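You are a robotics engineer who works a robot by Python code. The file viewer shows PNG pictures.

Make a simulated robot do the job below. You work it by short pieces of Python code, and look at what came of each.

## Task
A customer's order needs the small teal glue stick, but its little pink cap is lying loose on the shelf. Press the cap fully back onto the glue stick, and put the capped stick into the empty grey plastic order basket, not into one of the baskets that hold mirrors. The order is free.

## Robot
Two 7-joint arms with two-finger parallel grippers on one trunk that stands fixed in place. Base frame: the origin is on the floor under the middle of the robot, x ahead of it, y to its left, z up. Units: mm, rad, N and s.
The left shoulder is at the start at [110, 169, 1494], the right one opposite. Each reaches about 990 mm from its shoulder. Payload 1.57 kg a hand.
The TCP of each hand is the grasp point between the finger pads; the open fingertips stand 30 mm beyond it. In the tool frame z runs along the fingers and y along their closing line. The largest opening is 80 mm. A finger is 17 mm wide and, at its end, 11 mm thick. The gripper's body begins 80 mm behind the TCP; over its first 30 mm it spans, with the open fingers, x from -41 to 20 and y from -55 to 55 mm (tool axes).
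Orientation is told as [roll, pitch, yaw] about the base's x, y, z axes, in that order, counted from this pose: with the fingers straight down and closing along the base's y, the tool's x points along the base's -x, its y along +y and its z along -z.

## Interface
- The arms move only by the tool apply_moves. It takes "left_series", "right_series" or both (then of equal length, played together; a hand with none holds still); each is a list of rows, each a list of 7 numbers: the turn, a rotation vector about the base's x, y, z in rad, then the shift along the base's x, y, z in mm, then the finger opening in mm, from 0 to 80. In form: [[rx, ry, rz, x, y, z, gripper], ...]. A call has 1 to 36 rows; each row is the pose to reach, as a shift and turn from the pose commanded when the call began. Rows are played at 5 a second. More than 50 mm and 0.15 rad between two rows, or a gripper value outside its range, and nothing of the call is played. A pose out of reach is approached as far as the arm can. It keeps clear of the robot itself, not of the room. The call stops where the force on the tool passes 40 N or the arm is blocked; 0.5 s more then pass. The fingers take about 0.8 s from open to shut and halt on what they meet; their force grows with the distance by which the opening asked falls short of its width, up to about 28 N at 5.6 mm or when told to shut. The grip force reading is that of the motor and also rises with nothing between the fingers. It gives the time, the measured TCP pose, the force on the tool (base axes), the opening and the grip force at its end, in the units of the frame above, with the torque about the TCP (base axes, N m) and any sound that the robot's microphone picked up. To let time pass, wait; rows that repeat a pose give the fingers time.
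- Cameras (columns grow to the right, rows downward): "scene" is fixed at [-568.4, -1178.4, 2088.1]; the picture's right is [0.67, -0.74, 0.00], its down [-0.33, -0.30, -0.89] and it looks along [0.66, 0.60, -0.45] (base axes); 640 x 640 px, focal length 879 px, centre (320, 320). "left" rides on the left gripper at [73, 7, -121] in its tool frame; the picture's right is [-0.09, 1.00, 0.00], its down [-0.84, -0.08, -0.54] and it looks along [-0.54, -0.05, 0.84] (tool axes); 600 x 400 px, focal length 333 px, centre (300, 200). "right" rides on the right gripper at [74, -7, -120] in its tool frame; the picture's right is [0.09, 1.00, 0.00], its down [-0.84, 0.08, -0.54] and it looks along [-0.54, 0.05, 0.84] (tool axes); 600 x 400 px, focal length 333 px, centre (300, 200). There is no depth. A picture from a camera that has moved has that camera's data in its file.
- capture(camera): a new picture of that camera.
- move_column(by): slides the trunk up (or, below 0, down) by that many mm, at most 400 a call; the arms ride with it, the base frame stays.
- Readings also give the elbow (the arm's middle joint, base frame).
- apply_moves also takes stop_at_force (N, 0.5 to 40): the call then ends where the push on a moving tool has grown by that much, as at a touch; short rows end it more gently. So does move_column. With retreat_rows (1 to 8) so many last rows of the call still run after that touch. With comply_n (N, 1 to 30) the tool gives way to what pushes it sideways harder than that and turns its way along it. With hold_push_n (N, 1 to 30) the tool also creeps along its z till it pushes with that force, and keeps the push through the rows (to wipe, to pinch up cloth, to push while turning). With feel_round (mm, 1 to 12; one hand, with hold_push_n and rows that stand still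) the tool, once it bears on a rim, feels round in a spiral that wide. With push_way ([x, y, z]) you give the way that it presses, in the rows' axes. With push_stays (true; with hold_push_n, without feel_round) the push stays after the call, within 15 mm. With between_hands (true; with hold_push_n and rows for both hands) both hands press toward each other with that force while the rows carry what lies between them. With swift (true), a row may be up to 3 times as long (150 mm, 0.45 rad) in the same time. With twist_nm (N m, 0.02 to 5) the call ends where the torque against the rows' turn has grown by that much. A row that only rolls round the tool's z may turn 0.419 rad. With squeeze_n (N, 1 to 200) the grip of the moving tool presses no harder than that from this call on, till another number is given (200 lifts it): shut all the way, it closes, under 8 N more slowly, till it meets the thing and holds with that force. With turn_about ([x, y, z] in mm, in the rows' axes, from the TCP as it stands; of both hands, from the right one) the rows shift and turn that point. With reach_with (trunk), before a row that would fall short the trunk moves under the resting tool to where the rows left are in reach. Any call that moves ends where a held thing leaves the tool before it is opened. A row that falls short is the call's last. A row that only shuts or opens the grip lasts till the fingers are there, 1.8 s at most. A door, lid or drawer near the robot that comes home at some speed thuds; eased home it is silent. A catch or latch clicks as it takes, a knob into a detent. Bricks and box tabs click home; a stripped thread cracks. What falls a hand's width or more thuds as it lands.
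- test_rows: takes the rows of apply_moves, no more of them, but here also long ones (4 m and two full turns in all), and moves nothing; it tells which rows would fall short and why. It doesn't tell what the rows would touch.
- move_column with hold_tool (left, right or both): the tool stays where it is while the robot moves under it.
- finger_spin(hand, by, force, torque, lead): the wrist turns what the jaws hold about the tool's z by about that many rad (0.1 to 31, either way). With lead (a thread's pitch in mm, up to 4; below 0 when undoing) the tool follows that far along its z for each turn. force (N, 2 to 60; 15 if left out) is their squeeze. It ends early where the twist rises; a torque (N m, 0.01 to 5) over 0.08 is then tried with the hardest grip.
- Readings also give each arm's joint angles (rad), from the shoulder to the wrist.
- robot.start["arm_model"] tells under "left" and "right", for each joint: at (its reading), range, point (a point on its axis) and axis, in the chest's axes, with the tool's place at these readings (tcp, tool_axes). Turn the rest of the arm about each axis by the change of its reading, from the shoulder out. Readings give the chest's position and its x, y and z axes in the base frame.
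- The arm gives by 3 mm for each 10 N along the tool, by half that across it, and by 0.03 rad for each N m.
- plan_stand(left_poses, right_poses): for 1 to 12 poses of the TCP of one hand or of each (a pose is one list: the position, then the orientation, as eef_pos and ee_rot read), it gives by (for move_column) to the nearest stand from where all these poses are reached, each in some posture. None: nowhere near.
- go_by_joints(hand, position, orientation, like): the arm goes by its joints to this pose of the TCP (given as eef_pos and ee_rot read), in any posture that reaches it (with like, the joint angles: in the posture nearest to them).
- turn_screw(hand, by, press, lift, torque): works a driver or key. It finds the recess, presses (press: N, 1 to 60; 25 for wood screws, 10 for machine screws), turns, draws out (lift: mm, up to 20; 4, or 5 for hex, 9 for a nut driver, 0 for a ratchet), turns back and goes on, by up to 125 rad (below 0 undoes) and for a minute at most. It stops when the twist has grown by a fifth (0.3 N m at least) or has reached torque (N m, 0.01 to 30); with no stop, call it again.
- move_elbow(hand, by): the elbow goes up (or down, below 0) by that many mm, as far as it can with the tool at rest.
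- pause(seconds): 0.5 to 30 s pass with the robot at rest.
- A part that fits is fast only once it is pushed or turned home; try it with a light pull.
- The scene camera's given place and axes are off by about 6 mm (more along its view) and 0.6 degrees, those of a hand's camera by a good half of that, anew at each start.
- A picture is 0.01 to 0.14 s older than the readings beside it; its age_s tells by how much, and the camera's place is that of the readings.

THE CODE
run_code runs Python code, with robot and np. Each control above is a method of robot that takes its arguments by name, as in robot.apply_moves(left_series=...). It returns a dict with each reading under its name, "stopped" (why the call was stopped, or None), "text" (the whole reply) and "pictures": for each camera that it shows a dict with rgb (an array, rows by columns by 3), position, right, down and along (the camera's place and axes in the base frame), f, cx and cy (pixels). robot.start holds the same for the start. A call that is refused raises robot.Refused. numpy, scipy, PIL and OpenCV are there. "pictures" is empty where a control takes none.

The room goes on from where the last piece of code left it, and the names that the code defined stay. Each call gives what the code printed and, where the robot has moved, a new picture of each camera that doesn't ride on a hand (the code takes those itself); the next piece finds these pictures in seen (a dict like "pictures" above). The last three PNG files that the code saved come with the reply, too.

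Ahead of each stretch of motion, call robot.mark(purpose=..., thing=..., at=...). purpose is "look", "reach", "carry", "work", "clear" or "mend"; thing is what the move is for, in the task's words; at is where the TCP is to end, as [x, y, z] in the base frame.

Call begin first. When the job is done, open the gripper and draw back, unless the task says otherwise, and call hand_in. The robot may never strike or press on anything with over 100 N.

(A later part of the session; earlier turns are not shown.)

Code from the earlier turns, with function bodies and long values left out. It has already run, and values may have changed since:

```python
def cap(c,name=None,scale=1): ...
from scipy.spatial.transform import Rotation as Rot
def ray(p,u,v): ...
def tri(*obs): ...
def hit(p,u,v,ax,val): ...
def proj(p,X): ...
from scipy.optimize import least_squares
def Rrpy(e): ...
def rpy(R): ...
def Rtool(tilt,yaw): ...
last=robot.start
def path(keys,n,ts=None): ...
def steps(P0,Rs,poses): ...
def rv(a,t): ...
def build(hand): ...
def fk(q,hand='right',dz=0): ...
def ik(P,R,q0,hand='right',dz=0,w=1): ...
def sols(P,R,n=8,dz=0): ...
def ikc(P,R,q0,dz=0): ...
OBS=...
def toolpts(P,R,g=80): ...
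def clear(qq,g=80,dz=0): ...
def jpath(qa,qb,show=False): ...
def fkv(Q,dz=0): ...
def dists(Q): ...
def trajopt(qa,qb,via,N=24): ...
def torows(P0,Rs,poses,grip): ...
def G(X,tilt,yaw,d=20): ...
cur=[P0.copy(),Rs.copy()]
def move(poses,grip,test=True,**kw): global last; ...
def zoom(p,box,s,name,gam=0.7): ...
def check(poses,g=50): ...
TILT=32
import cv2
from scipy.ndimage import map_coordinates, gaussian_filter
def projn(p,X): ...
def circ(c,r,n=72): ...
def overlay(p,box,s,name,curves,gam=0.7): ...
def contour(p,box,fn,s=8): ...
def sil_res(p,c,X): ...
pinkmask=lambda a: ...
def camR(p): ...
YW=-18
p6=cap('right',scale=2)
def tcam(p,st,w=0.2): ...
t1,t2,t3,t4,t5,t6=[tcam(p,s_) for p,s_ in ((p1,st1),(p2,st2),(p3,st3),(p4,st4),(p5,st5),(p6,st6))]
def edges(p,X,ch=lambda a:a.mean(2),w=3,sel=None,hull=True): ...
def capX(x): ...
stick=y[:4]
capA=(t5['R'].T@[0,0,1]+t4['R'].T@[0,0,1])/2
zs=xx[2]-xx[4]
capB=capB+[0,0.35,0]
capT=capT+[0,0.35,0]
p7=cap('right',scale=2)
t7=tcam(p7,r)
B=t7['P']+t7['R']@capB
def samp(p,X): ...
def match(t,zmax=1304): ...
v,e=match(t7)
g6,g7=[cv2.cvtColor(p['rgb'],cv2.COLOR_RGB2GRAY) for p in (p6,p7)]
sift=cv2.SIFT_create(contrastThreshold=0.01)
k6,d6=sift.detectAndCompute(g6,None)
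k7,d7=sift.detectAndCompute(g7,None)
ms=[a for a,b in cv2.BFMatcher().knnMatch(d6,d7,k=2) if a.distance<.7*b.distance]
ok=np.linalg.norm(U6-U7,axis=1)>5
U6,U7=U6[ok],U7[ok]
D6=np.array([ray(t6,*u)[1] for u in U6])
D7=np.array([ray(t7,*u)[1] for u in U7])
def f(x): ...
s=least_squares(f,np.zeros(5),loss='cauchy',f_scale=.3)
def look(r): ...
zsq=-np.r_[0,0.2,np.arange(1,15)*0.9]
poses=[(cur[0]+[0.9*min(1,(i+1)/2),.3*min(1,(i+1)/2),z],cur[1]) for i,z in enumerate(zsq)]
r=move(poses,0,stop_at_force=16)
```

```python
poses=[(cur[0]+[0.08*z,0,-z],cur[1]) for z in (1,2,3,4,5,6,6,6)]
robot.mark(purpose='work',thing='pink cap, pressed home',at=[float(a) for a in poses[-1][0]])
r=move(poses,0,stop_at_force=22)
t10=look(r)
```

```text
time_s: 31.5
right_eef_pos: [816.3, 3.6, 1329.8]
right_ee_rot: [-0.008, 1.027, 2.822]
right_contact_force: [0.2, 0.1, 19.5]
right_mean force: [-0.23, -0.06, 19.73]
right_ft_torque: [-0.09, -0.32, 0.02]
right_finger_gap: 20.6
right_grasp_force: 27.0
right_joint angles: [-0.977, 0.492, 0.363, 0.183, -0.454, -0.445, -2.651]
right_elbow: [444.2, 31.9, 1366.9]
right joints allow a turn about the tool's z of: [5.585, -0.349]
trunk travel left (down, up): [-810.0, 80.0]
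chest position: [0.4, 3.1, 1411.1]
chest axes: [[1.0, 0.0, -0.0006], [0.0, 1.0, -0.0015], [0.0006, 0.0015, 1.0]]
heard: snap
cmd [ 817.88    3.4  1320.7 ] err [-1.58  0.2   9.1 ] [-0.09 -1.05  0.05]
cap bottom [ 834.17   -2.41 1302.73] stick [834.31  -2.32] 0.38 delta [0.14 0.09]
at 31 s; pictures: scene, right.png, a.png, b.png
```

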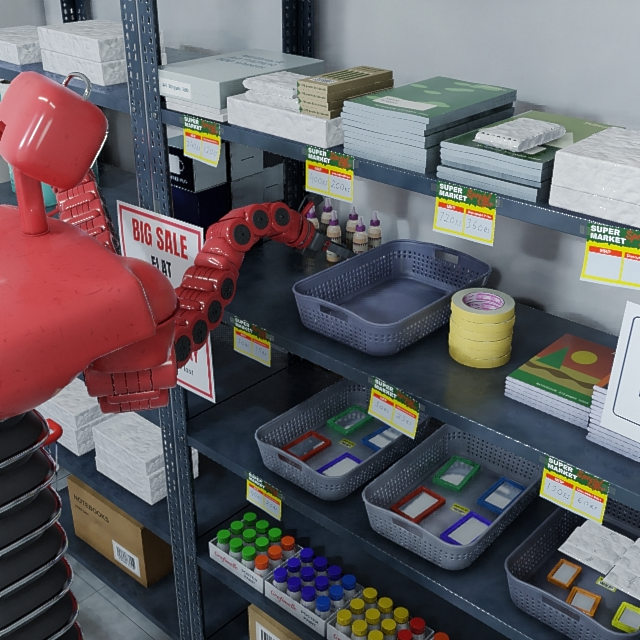

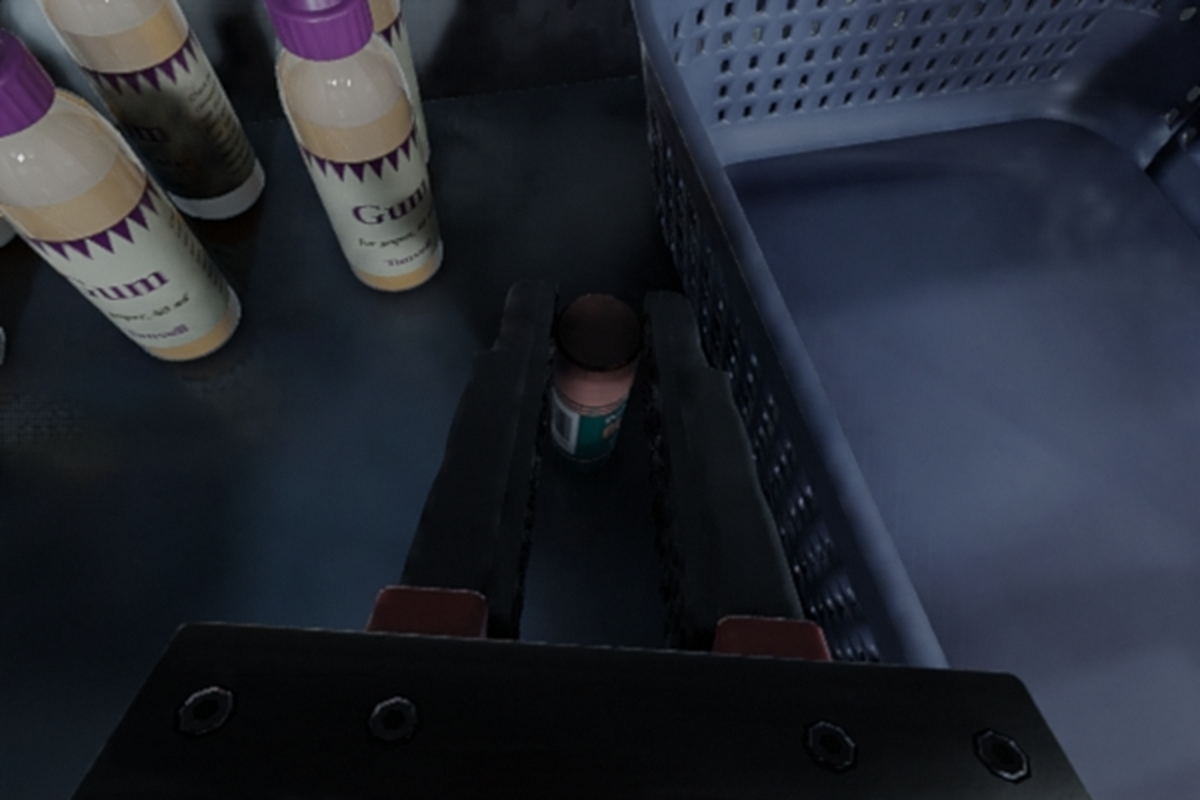

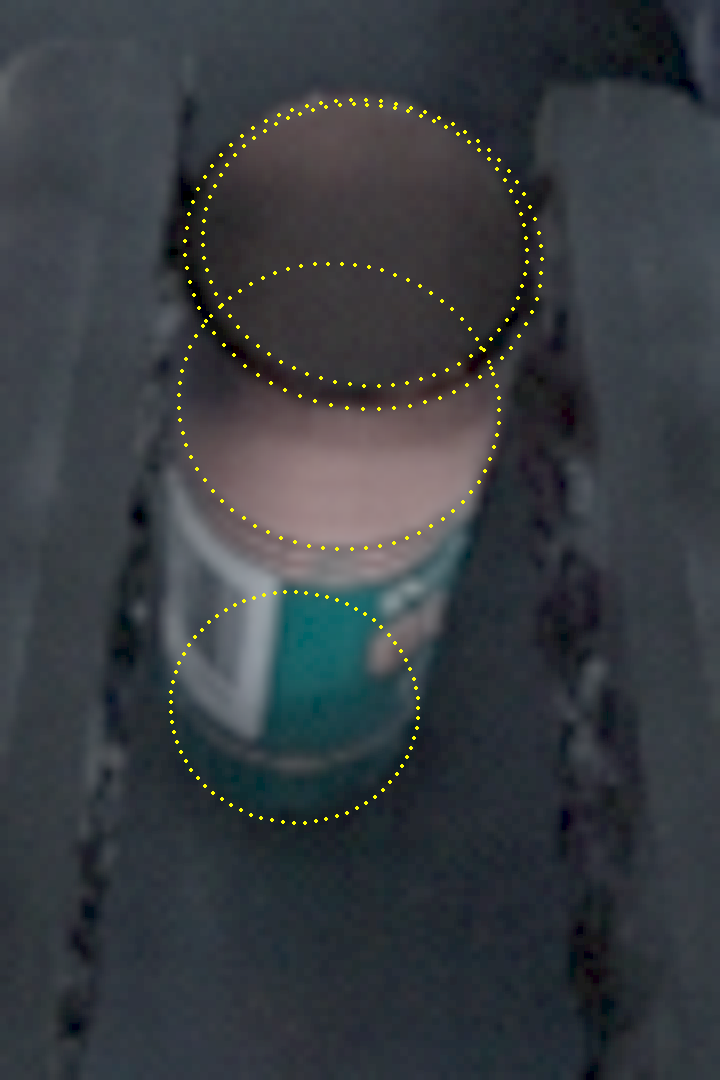

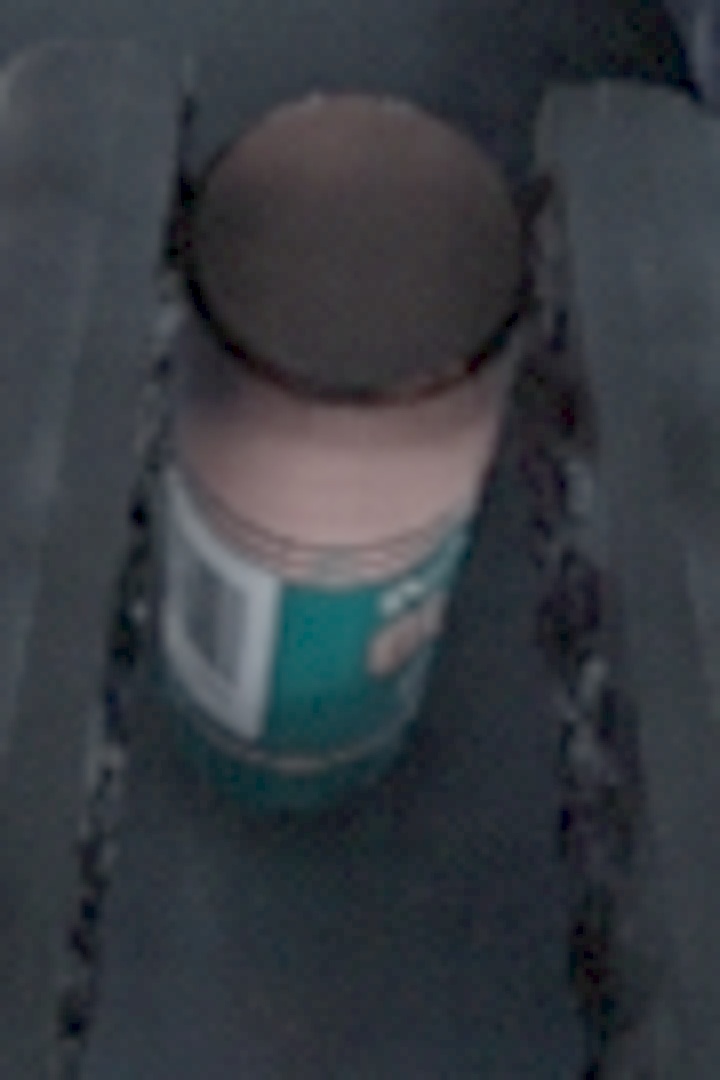

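```python
poses=[(cur[0]+[-min(1,z/10)*0.5,0,z],cur[1]) for z in (4,9,15,24,35,45)]
robot.mark(purpose='carry',thing='capped glue stick',at=[float(a) for a in poses[-1][0]])
r=move(poses,0)
p11=cap('right',scale=2);t11=tcam(p11,r);zoom(t11,(255,135,345,270),8,'b.png',0.5)
print('rim',tri((t6,628/2,135/2),(t7,626/2,55/2)),'floor corner',tri((t6,985/2,196/2),(t10,1035/2,118/2)))
for z in (1330,1340):print([hit(t6,u/2,v/2,2,z) for u,v in ((628,135),(700,50),(1000,3),(1200,30))],[hit(t10,u/2,v/2,2,z) for u,v in ((635,10),(790,370),(935,665))])
```

```text
time_s: 33.2
right_eef_pos: [818.0, 3.5, 1365.5]
right_ee_rot: [0.002, 1.008, 2.828]
right_contact_force: [-0.7, -0.2, -0.9]
right_ft_torque: [-0.02, 0.02, -0.03]
right_finger_gap: 20.6
right_grasp_force: 27.4
right_joint angles: [-0.949, 0.541, 0.326, 0.162, -0.539, -0.454, -2.688]
right_elbow: [446.2, 38.6, 1402.0]
right joints allow a turn about the tool's z of: [5.585, -0.349]
trunk travel left (down, up): [-810.0, 80.0]
chest position: [4.3, 1.6, 1410.7]
chest axes: [[1.0, 0.0, -0.0031], [0.0, 1.0, -0.0015], [0.0031, 0.0015, 1.0]]
cmd [ 817.38    3.4  1365.7 ] err [ 0.62  0.1  -0.2 ] [-0.04  0.07 -0.1 ]
rim (array([ 930.96,  -38.25, 1335.18]), [1.3, 1.3]) floor corner (array([ 935.4 , -238.22, 1258.39]), [1.9, 1.9])
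[array([ 935.92,  -41.66, 1330.  ]), array([ 974.12,  -82.14, 1330.  ]), array([ 981.46, -223.63, 1330.  ]), array([ 950.88, -308.7 , 1330.  ])] [array([ 934.66,  -39.67, 1330.  ]), array([ 810.95,  -38.82, 1330.  ]), array([ 747.6 ,  -41.69, 1330.  ])]
[array([ 926.  ,  -37.56, 1340.  ]), array([ 962.02,  -75.74, 1340.  ]), array([ 968.94, -209.15, 1340.  ]), array([ 940.11, -289.37, 1340.  ])] [array([ 920.49,  -34.19, 1340.  ]), array([ 806.64,  -33.41, 1340.  ]), array([ 748.33,  -36.05, 1340.  ])]
at 33 s; pictures: scene, right.png, b.png
```

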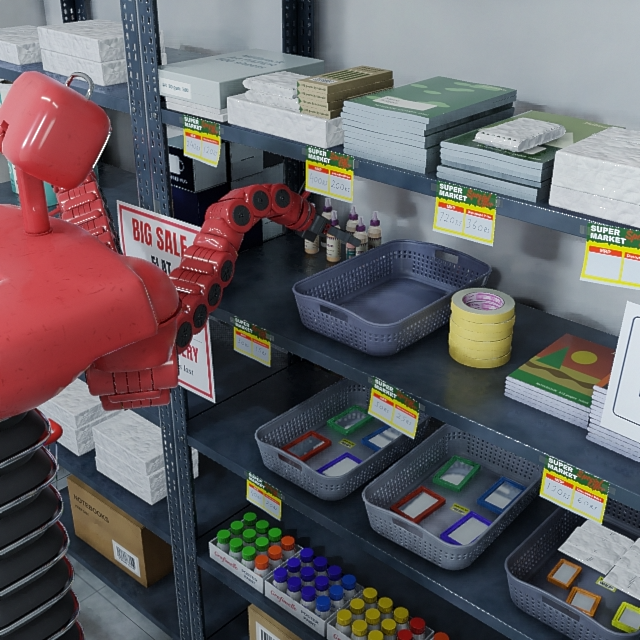

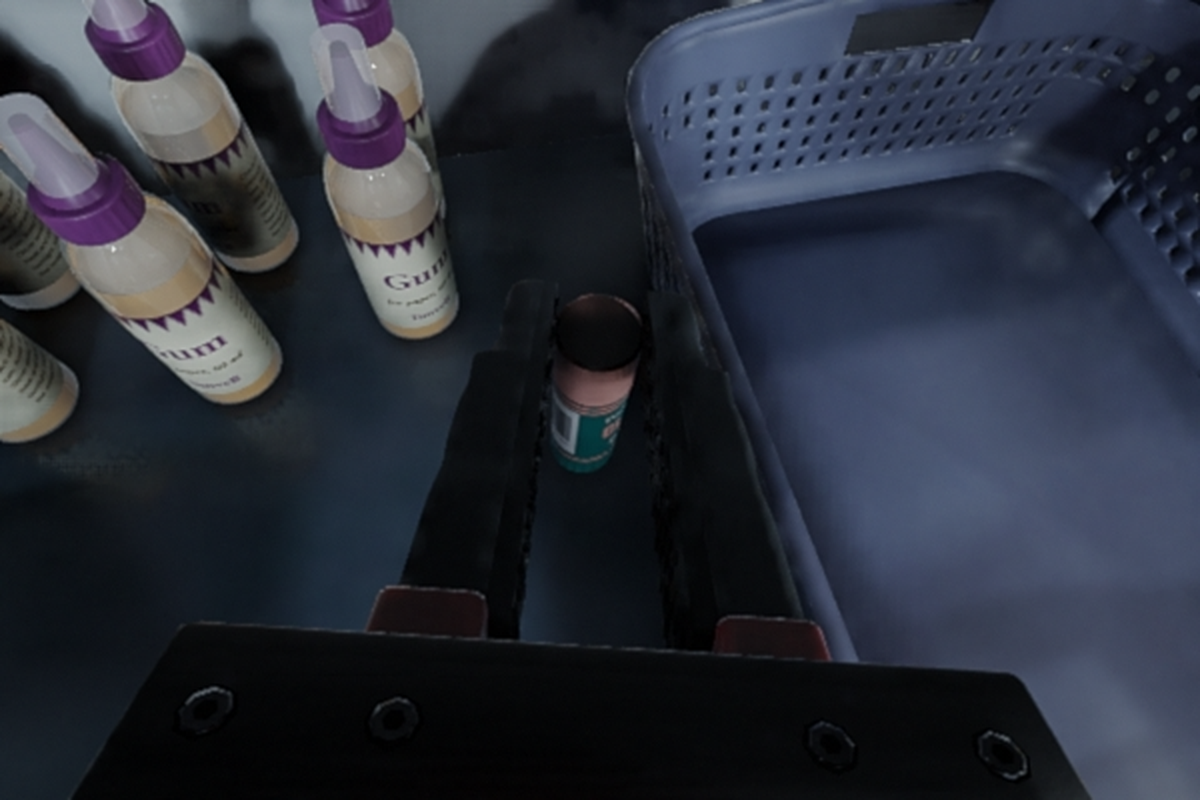

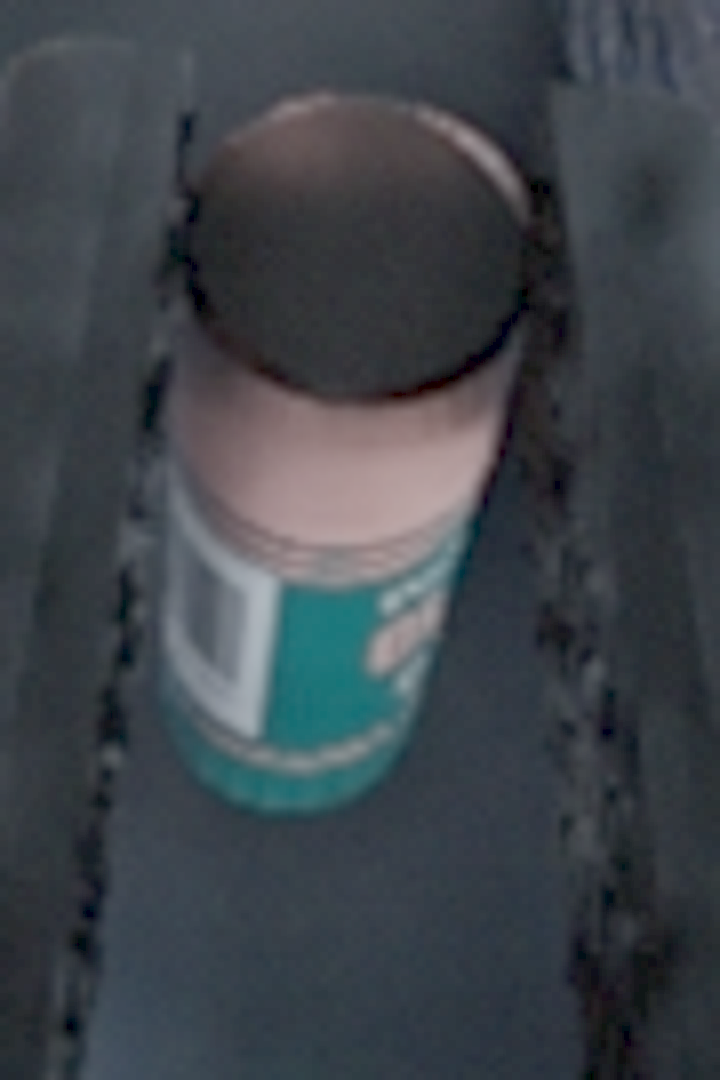

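```python
del OBS['basket']
OBS['bL']=([595,-48,1250],[985,-31,1336]);OBS['bR']=([595,-295,1250],[985,-265,1336]);OBS['bF']=([590,-295,1250],[625,-31,1348]);OBS['bB']=([945,-295,1250],[985,-31,1348])
tgt=G([825,-150,1333],TILT-0.5,-20,19)
keys=[tuple(cur),G([830,-5,1408],25,-18,19),G([826,-45,1426],23,-19,19),G([825,-120,1405],26,-20,19),tgt]
poses=path(keys,18,[0,.27,.47,.72,1]);check(poses,21)
bot=capB-capA*53
print(np.array([p_+r_@bot for p_,r_ in poses]).round())
print(robot.test_rows(right_series=torows(*cur,poses+[G([825,-150,1316],TILT-.5,-20,19),G([785,-135,1365],30,-20,19),G([690,-110,1410],25,-10,19)],0))['text'])
```

```text
(np.float64(23.447859603143623), 0.026018098156401322) [-1.    0.47  0.58  0.21 -0.09 -0.45 -2.89] [(0, 'chest', 12), (0, 'chest', 11), (0, 'chest', 10), (0, 'chest', 10), (0, 'chest', 9), (0, 'chest', 9), (0, 'chest', 9), (0, 'chest', 10), (0, 'chest', 11), (0, 'chest', 14), (0, 'chest', 16), (0, 'chest', 18), (0, 'chest', 20), (0, 'chest', 22), (0, 'chest', 24), (0, 'chest', 27), (0, 'chest', 30), (0, 'bL', 24)]
[[ 836.   -2. 1294.]
 [ 837.   -3. 1305.]
 [ 838.   -4. 1315.]
 [ 839.   -5. 1325.]
 [ 840.   -7. 1335.]
 [ 840.  -11. 1343.]
 [ 840.  -23. 1351.]
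 [ 839.  -40. 1356.]
 [ 838.  -57. 1357.]
 [ 837.  -79. 1353.]
 [ 836. -101. 1346.]
 [ 835. -119. 1338.]
 [ 833. -129. 1330.]
 [ 832. -137. 1318.]
 [ 831. -143. 1304.]
 [ 830. -148. 1289.]
 [ 829. -150. 1275.]
 [ 828. -151. 1263.]]
right hand would fall short: row 21 (row 21: joint 3, 6 at its end (1 is at the shoulder); short by 23.0 mm and 0.035 rad; another posture of the arm reaches the last pose; with reach_with the robot looks for a place from which the rows are in reach)
at 33 s; pictures: scene
```

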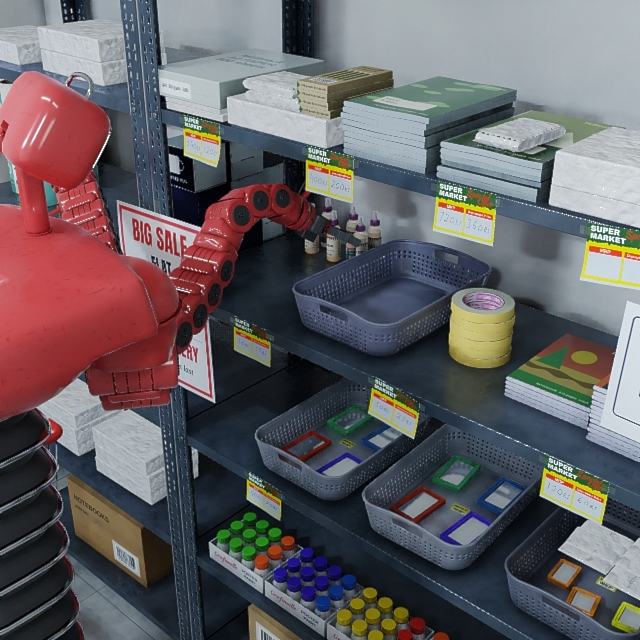

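```python
del OBS['chest'],OBS['column']
qq=np.array(last['right_joint angles']);cl=[]
for p_,r_ in poses:
    qq,e=ik(p_,r_,qq);cl.append(clear(qq,21))
print(cl);assert min(c[1] for c in cl)>12
robot.mark(purpose='carry',thing='capped glue stick into the empty grey order basket',at=[float(a) for a in tgt[0]-[0,0,10]])
r=move(poses,0)
if not r['stopped']:
    poses=[(cur[0]+[0,0,-z],cur[1]) for z in np.r_[2,4,5.5,np.arange(7,18,1.)]]
    r=move(poses,0,stop_at_force=2.5)
p12=cap('right',scale=2)
```

```text
[('bL', 19), ('bL', 28), ('tag1', 26), ('tag1', 22), ('tag1', 18), ('tag1', 16), ('tag1', 15), ('tag1', 20), ('tag1', 29), ('tag1', 46), ('upper', 61), ('upper', 67), ('tag2', 61), ('tag2', 59), ('bL', 53), ('bL', 43), ('bL', 33), ('bL', 24)]
time_s: 37.4
right_eef_pos: [812.6, -145.8, 1343.3]
right_ee_rot: [0.003, 1.02, 2.794]
right_contact_force: [-0.2, -0.6, -0.3]
right_ft_torque: [-0.03, 0.01, -0.01]
right_finger_gap: 20.6
right_grasp_force: 27.8
right_joint angles: [-0.85, 0.438, 0.508, 0.267, -0.054, -0.503, -2.848]
right_elbow: [459.4, -74.8, 1350.1]
right joints allow a turn about the tool's z of: [5.934, -0.175]
trunk travel left (down, up): [-810.0, 80.0]
chest position: [5.4, 1.1, 1411.4]
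chest axes: [[1.0, 0.0, -0.0032], [0.0, 1.0, -0.0011], [0.0032, 0.0011, 1.0]]
cmd [ 809.78 -144.46 1342.93] err [ 2.82 -1.34  0.37] [-0.06  0.09 -0.06]
time_s: 40.0
right_eef_pos: [811.4, -145.8, 1332.1]
right_ee_rot: [0.005, 1.02, 2.795]
right_contact_force: [-0.2, 0.3, 1.7]
right_ft_torque: [0.0, -0.02, 0.01]
right_finger_gap: 20.6
right_grasp_force: 27.0
right_joint angles: [-0.778, 0.415, 0.475, 0.291, -0.035, -0.518, -2.812]
right_elbow: [459.4, -83.6, 1337.7]
right joints allow a turn about the tool's z of: [5.934, -0.175]
trunk travel left (down, up): [-810.0, 80.0]
chest position: [5.2, 1.2, 1411.2]
chest axes: [[1.0, 0.0, -0.0031], [0.0, 1.0, -0.0011], [0.0031, 0.0011, 1.0]]
stopped in row 11 (right hand): the force on the tool changed by as much as was asked; the commanded pose now lies on the row's line, as far along as the tool got
cmd [ 809.78 -144.46 1325.93] err [ 1.62 -1.34  6.17] [-0.12  0.11 -0.1 ]
at 40 s; pictures: scene, right.png
```

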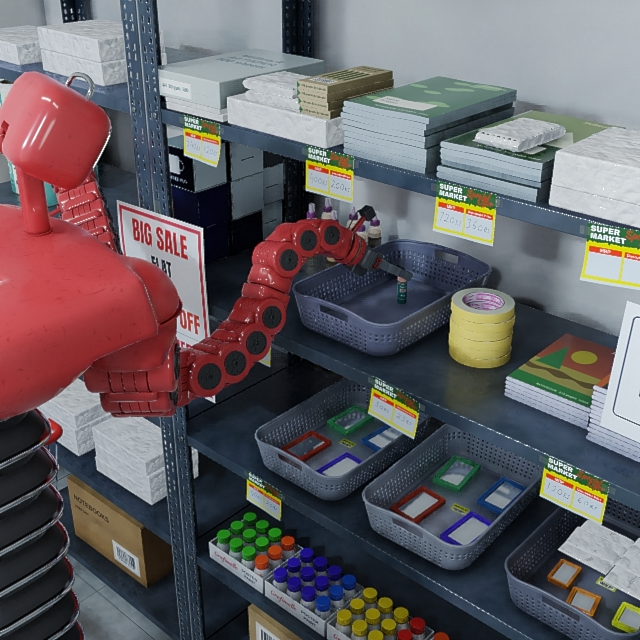

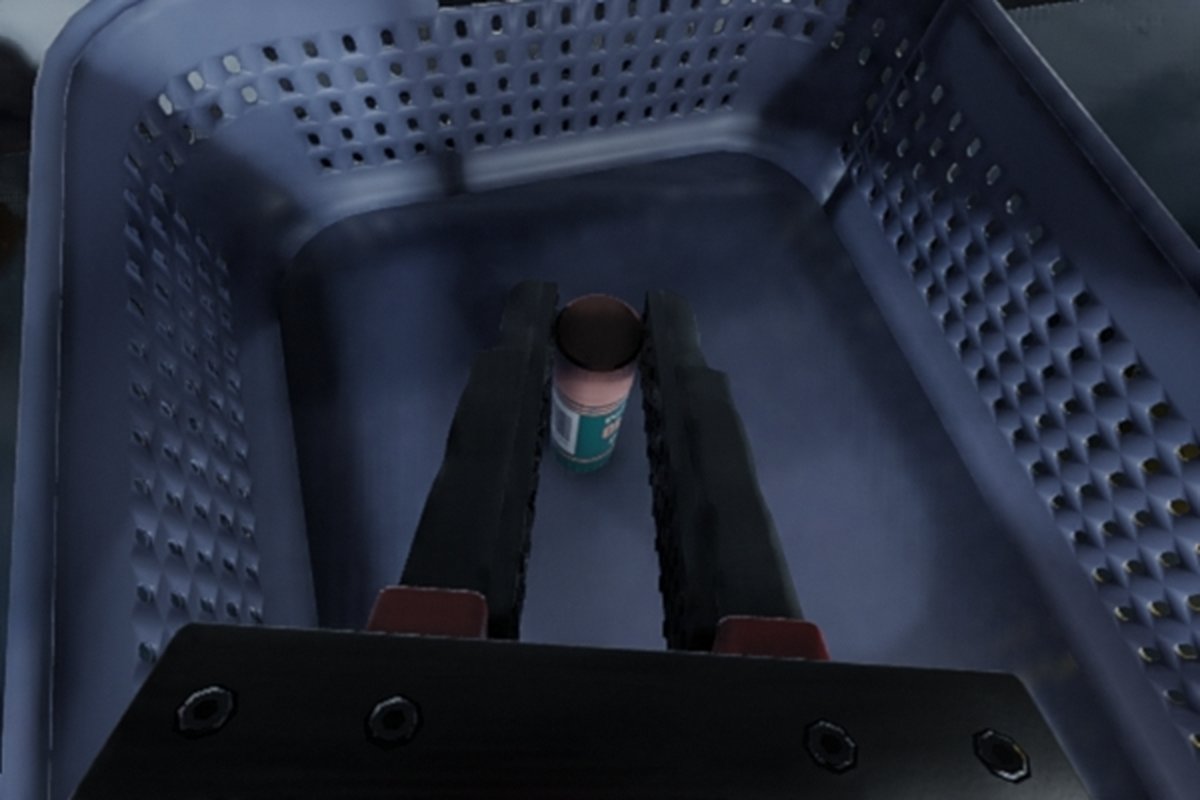

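```python
for end in (G([710,-110,1405],20,-20,19),G([690,-110,1410],15,-20,19),G([670,-115,1415],12,-15,19),G([670,-110,1415],15,0,19),G([650,-100,1415],17,8,19)):
    poses=[tuple(cur)]*3+path([tuple(cur),G([785,-136,1356],29,-20,19),end],13,[0,.3,1])
    print(robot.test_rows(right_series=torows(*cur,poses,50))['text']);check(poses,55)
```

```text
every row is in reach
(np.float64(14.27084006220895), 0.021131078714901157) [-0.74  0.33  0.63  0.5   0.31 -0.68 -2.5 ] [(0, 'bL', 17), (0, 'bL', 17), (0, 'bL', 17), (0, 'bL', 19), (0, 'bL', 22), (0, 'bL', 28), (0, 'bL', 33), (0, 'bF', 36), (0, 'bF', 36), (0, 'bF', 38), (0, 'bF', 42), (0, 'bF', 45), (0, 'bF', 48), (0, 'bF', 50), (0, 'bF', 52), (2, 'bF', 52)]
every row is in reach
(np.float64(15.383561862964319), 0.034169646270684084) [-0.64  0.3   0.63  0.55  0.34 -0.68 -2.39] [(0, 'bL', 17), (0, 'bL', 17), (0, 'bL', 17), (0, 'bL', 19), (0, 'bL', 22), (0, 'bL', 28), (0, 'bL', 33), (0, 'bF', 35), (0, 'bF', 34), (0, 'bF', 36), (0, 'bF', 39), (0, 'bF', 42), (0, 'bF', 44), (1, 'bF', 46), (6, 'bF', 45), (10, 'bF', 45)]
right hand would fall short: row 16 (row 16: joint 3, 6 at its end (1 is at the shoulder); short by 12.0 mm and 0.017 rad; another posture of the arm reaches the last pose; with reach_with the robot looks for a place from which the rows are in reach)
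(np.float64(17.029398749121977), 0.044001719534499606) [-0.36  0.32  0.63  0.63  0.69 -0.68 -2.2 ] [(0, 'bL', 17), (0, 'bL', 17), (0, 'bL', 17), (0, 'bL', 18), (0, 'bL', 22), (0, 'bL', 27), (0, 'bL', 33), (0, 'bF', 35), (0, 'bF', 33), (0, 'bF', 35), (0, 'bF', 39), (0, 'bF', 41), (0, 'bF', 43), (1, 'bF', 44), (5, 'bF', 45), (8, 'tag2', 46)]
every row is in reach
(np.float64(17.10891112103685), 0.06246867258581204) [-0.09  0.35  0.53  0.64  1.01 -0.63 -2.27] [(0, 'bL', 17), (0, 'bL', 17), (0, 'bL', 17), (0, 'bL', 18), (0, 'bL', 22), (0, 'bL', 27), (0, 'bL', 33), (0, 'bF', 35), (0, 'bF', 34), (0, 'bF', 37), (0, 'bF', 41), (0, 'bF', 44), (0, 'tag2', 46), (0, 'tag2', 35), (0, 'tag2', 28), (0, 'tag2', 25)]
every row is in reach
(np.float64(19.231759662712822), 0.07880757741819126) [ 0.02  0.38  0.59  0.65  1.34 -0.56 -2.22] [(0, 'bL', 17), (0, 'bL', 17), (0, 'bL', 17), (0, 'bL', 18), (0, 'bL', 22), (0, 'bL', 27), (0, 'bL', 33), (0, 'bF', 35), (0, 'bF', 34), (0, 'bF', 38), (0, 'bF', 42), (0, 'bF', 46), (0, 'tag2', 37), (0, 'tag2', 25), (0, 'tag2', 20), (0, 'tag2', 18)]
at 40 s; pictures: scene
```

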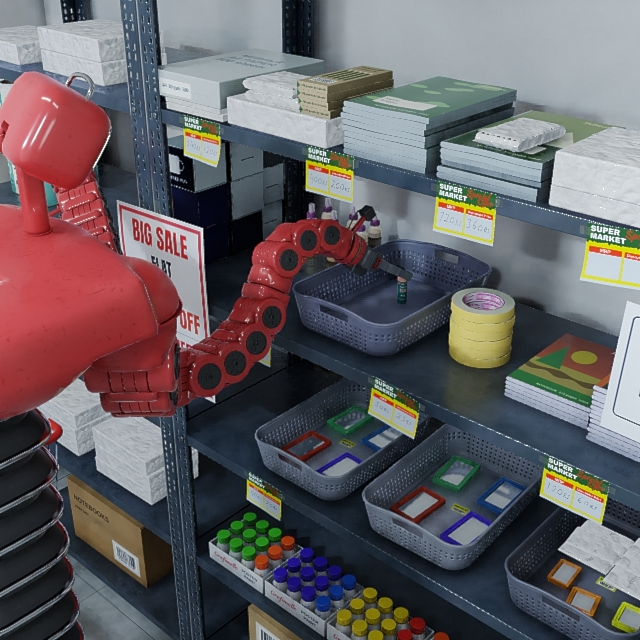

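```python
end=G([680,-108,1412],16,-3,19)
poses=[tuple(cur)]*4+path([tuple(cur),G([785,-136,1356],29,-20,19),end],12,[0,.3,1])
robot.mark(purpose='clear',thing='capped glue stick',at=[float(a) for a in end[0]])
r=move(poses,np.r_[24,32,42,50,np.linspace(54,80,12)])
p13=cap('right',scale=2)
u,v=proj(p13,[827,-151,1290]).astype(int);zoom(p13,(u-50,max(0,v-60),u+50,v+60),8,'a.png')
s2=robot.capture(camera='scene')['pictures']['scene'];zoom(s2,(280,180,520,380),5,'b.png')
```

```text
time_s: 44.0
right_eef_pos: [662.8, -106.2, 1418.1]
right_ee_rot: [0.011, 1.29, 3.098]
right_contact_force: [-0.5, 0.7, -0.2]
right_ft_torque: [-0.03, 0.01, -0.02]
right_finger_gap: 79.8
right_grasp_force: 0.1
right_joint angles: [-0.19, 0.344, 0.485, 0.628, 0.805, -0.677, -2.368]
right_elbow: [397.6, -229.1, 1347.8]
right joints allow a turn about the tool's z of: [5.411, -0.698]
trunk travel left (down, up): [-810.0, 80.0]
chest position: [3.4, 0.9, 1409.4]
chest axes: [[1.0, 0.0, -0.0028], [0.0, 1.0, -0.0007], [0.0028, 0.0007, 1.0]]
cmd [ 661.76 -107.04 1417.24] err [1.04 0.84 0.86] [-0.17  0.1  -0.1 ]
at 44 s; pictures: scene, right.png, a.png, b.png
```

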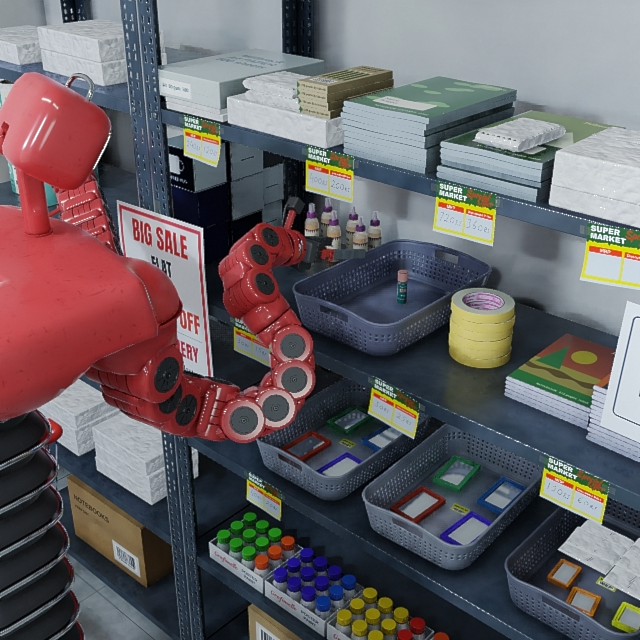

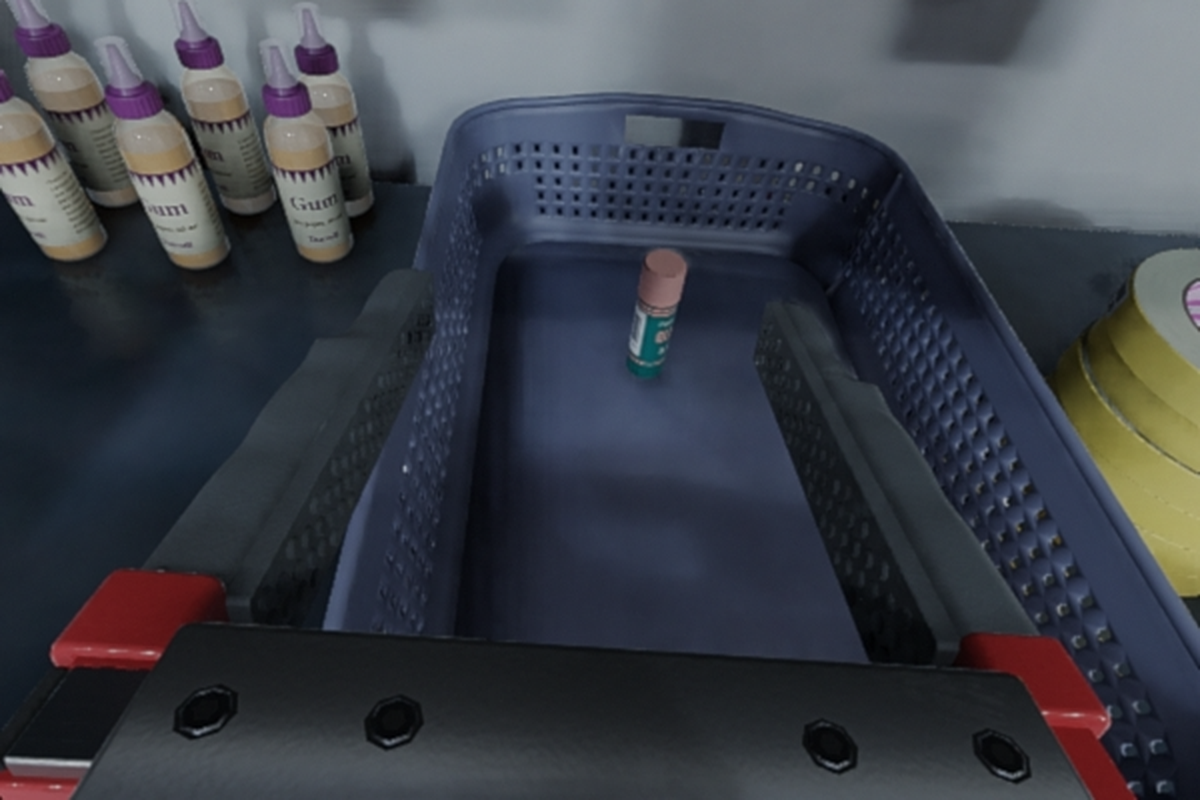

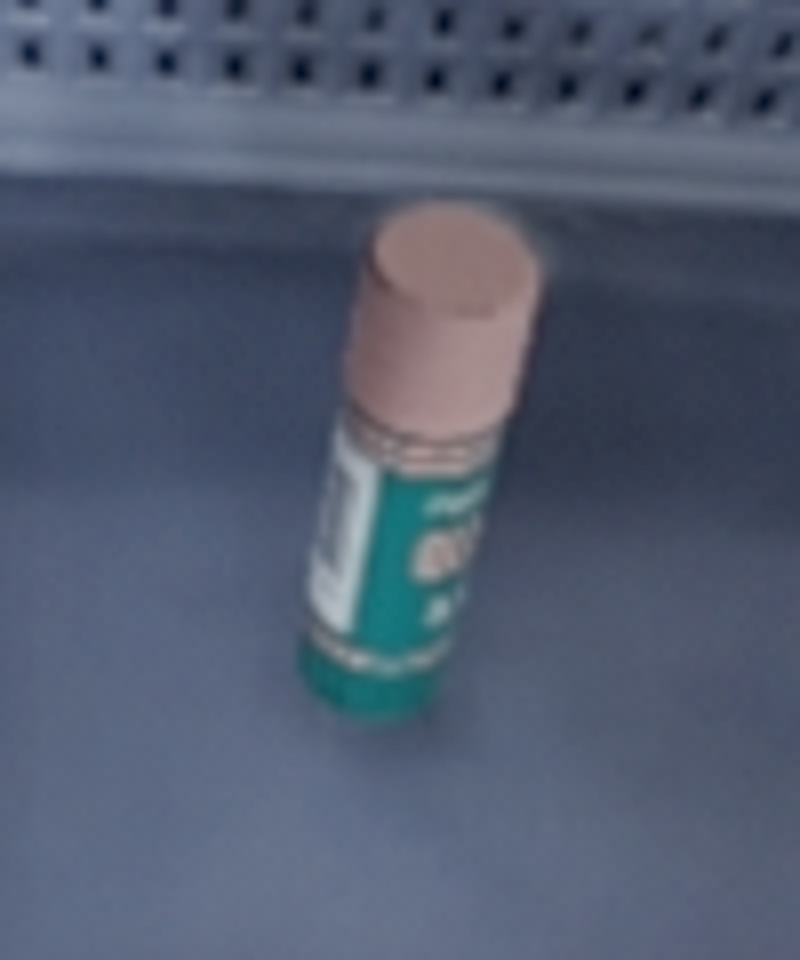

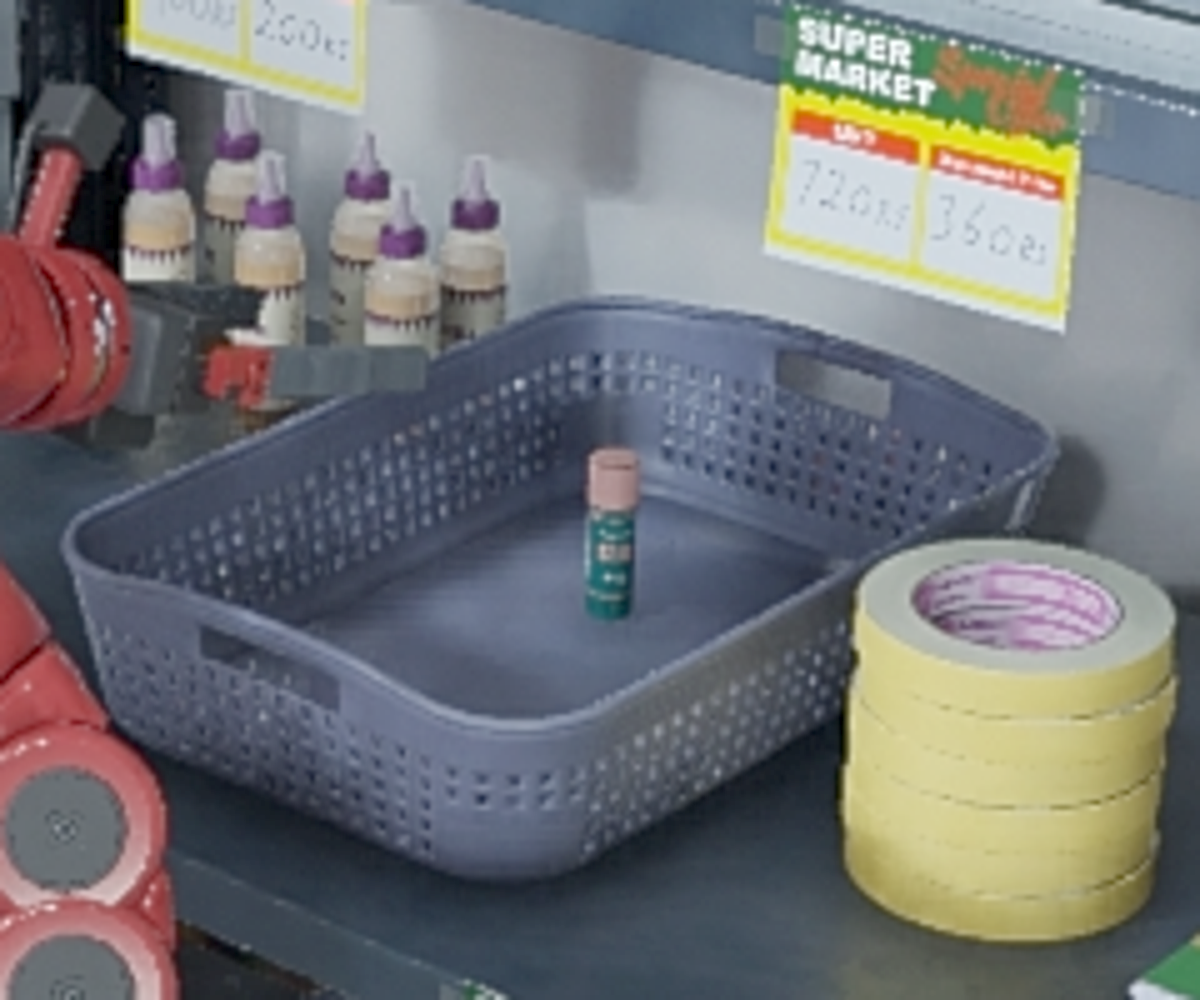

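Request:
hand_in()

```text
Handed in.
```

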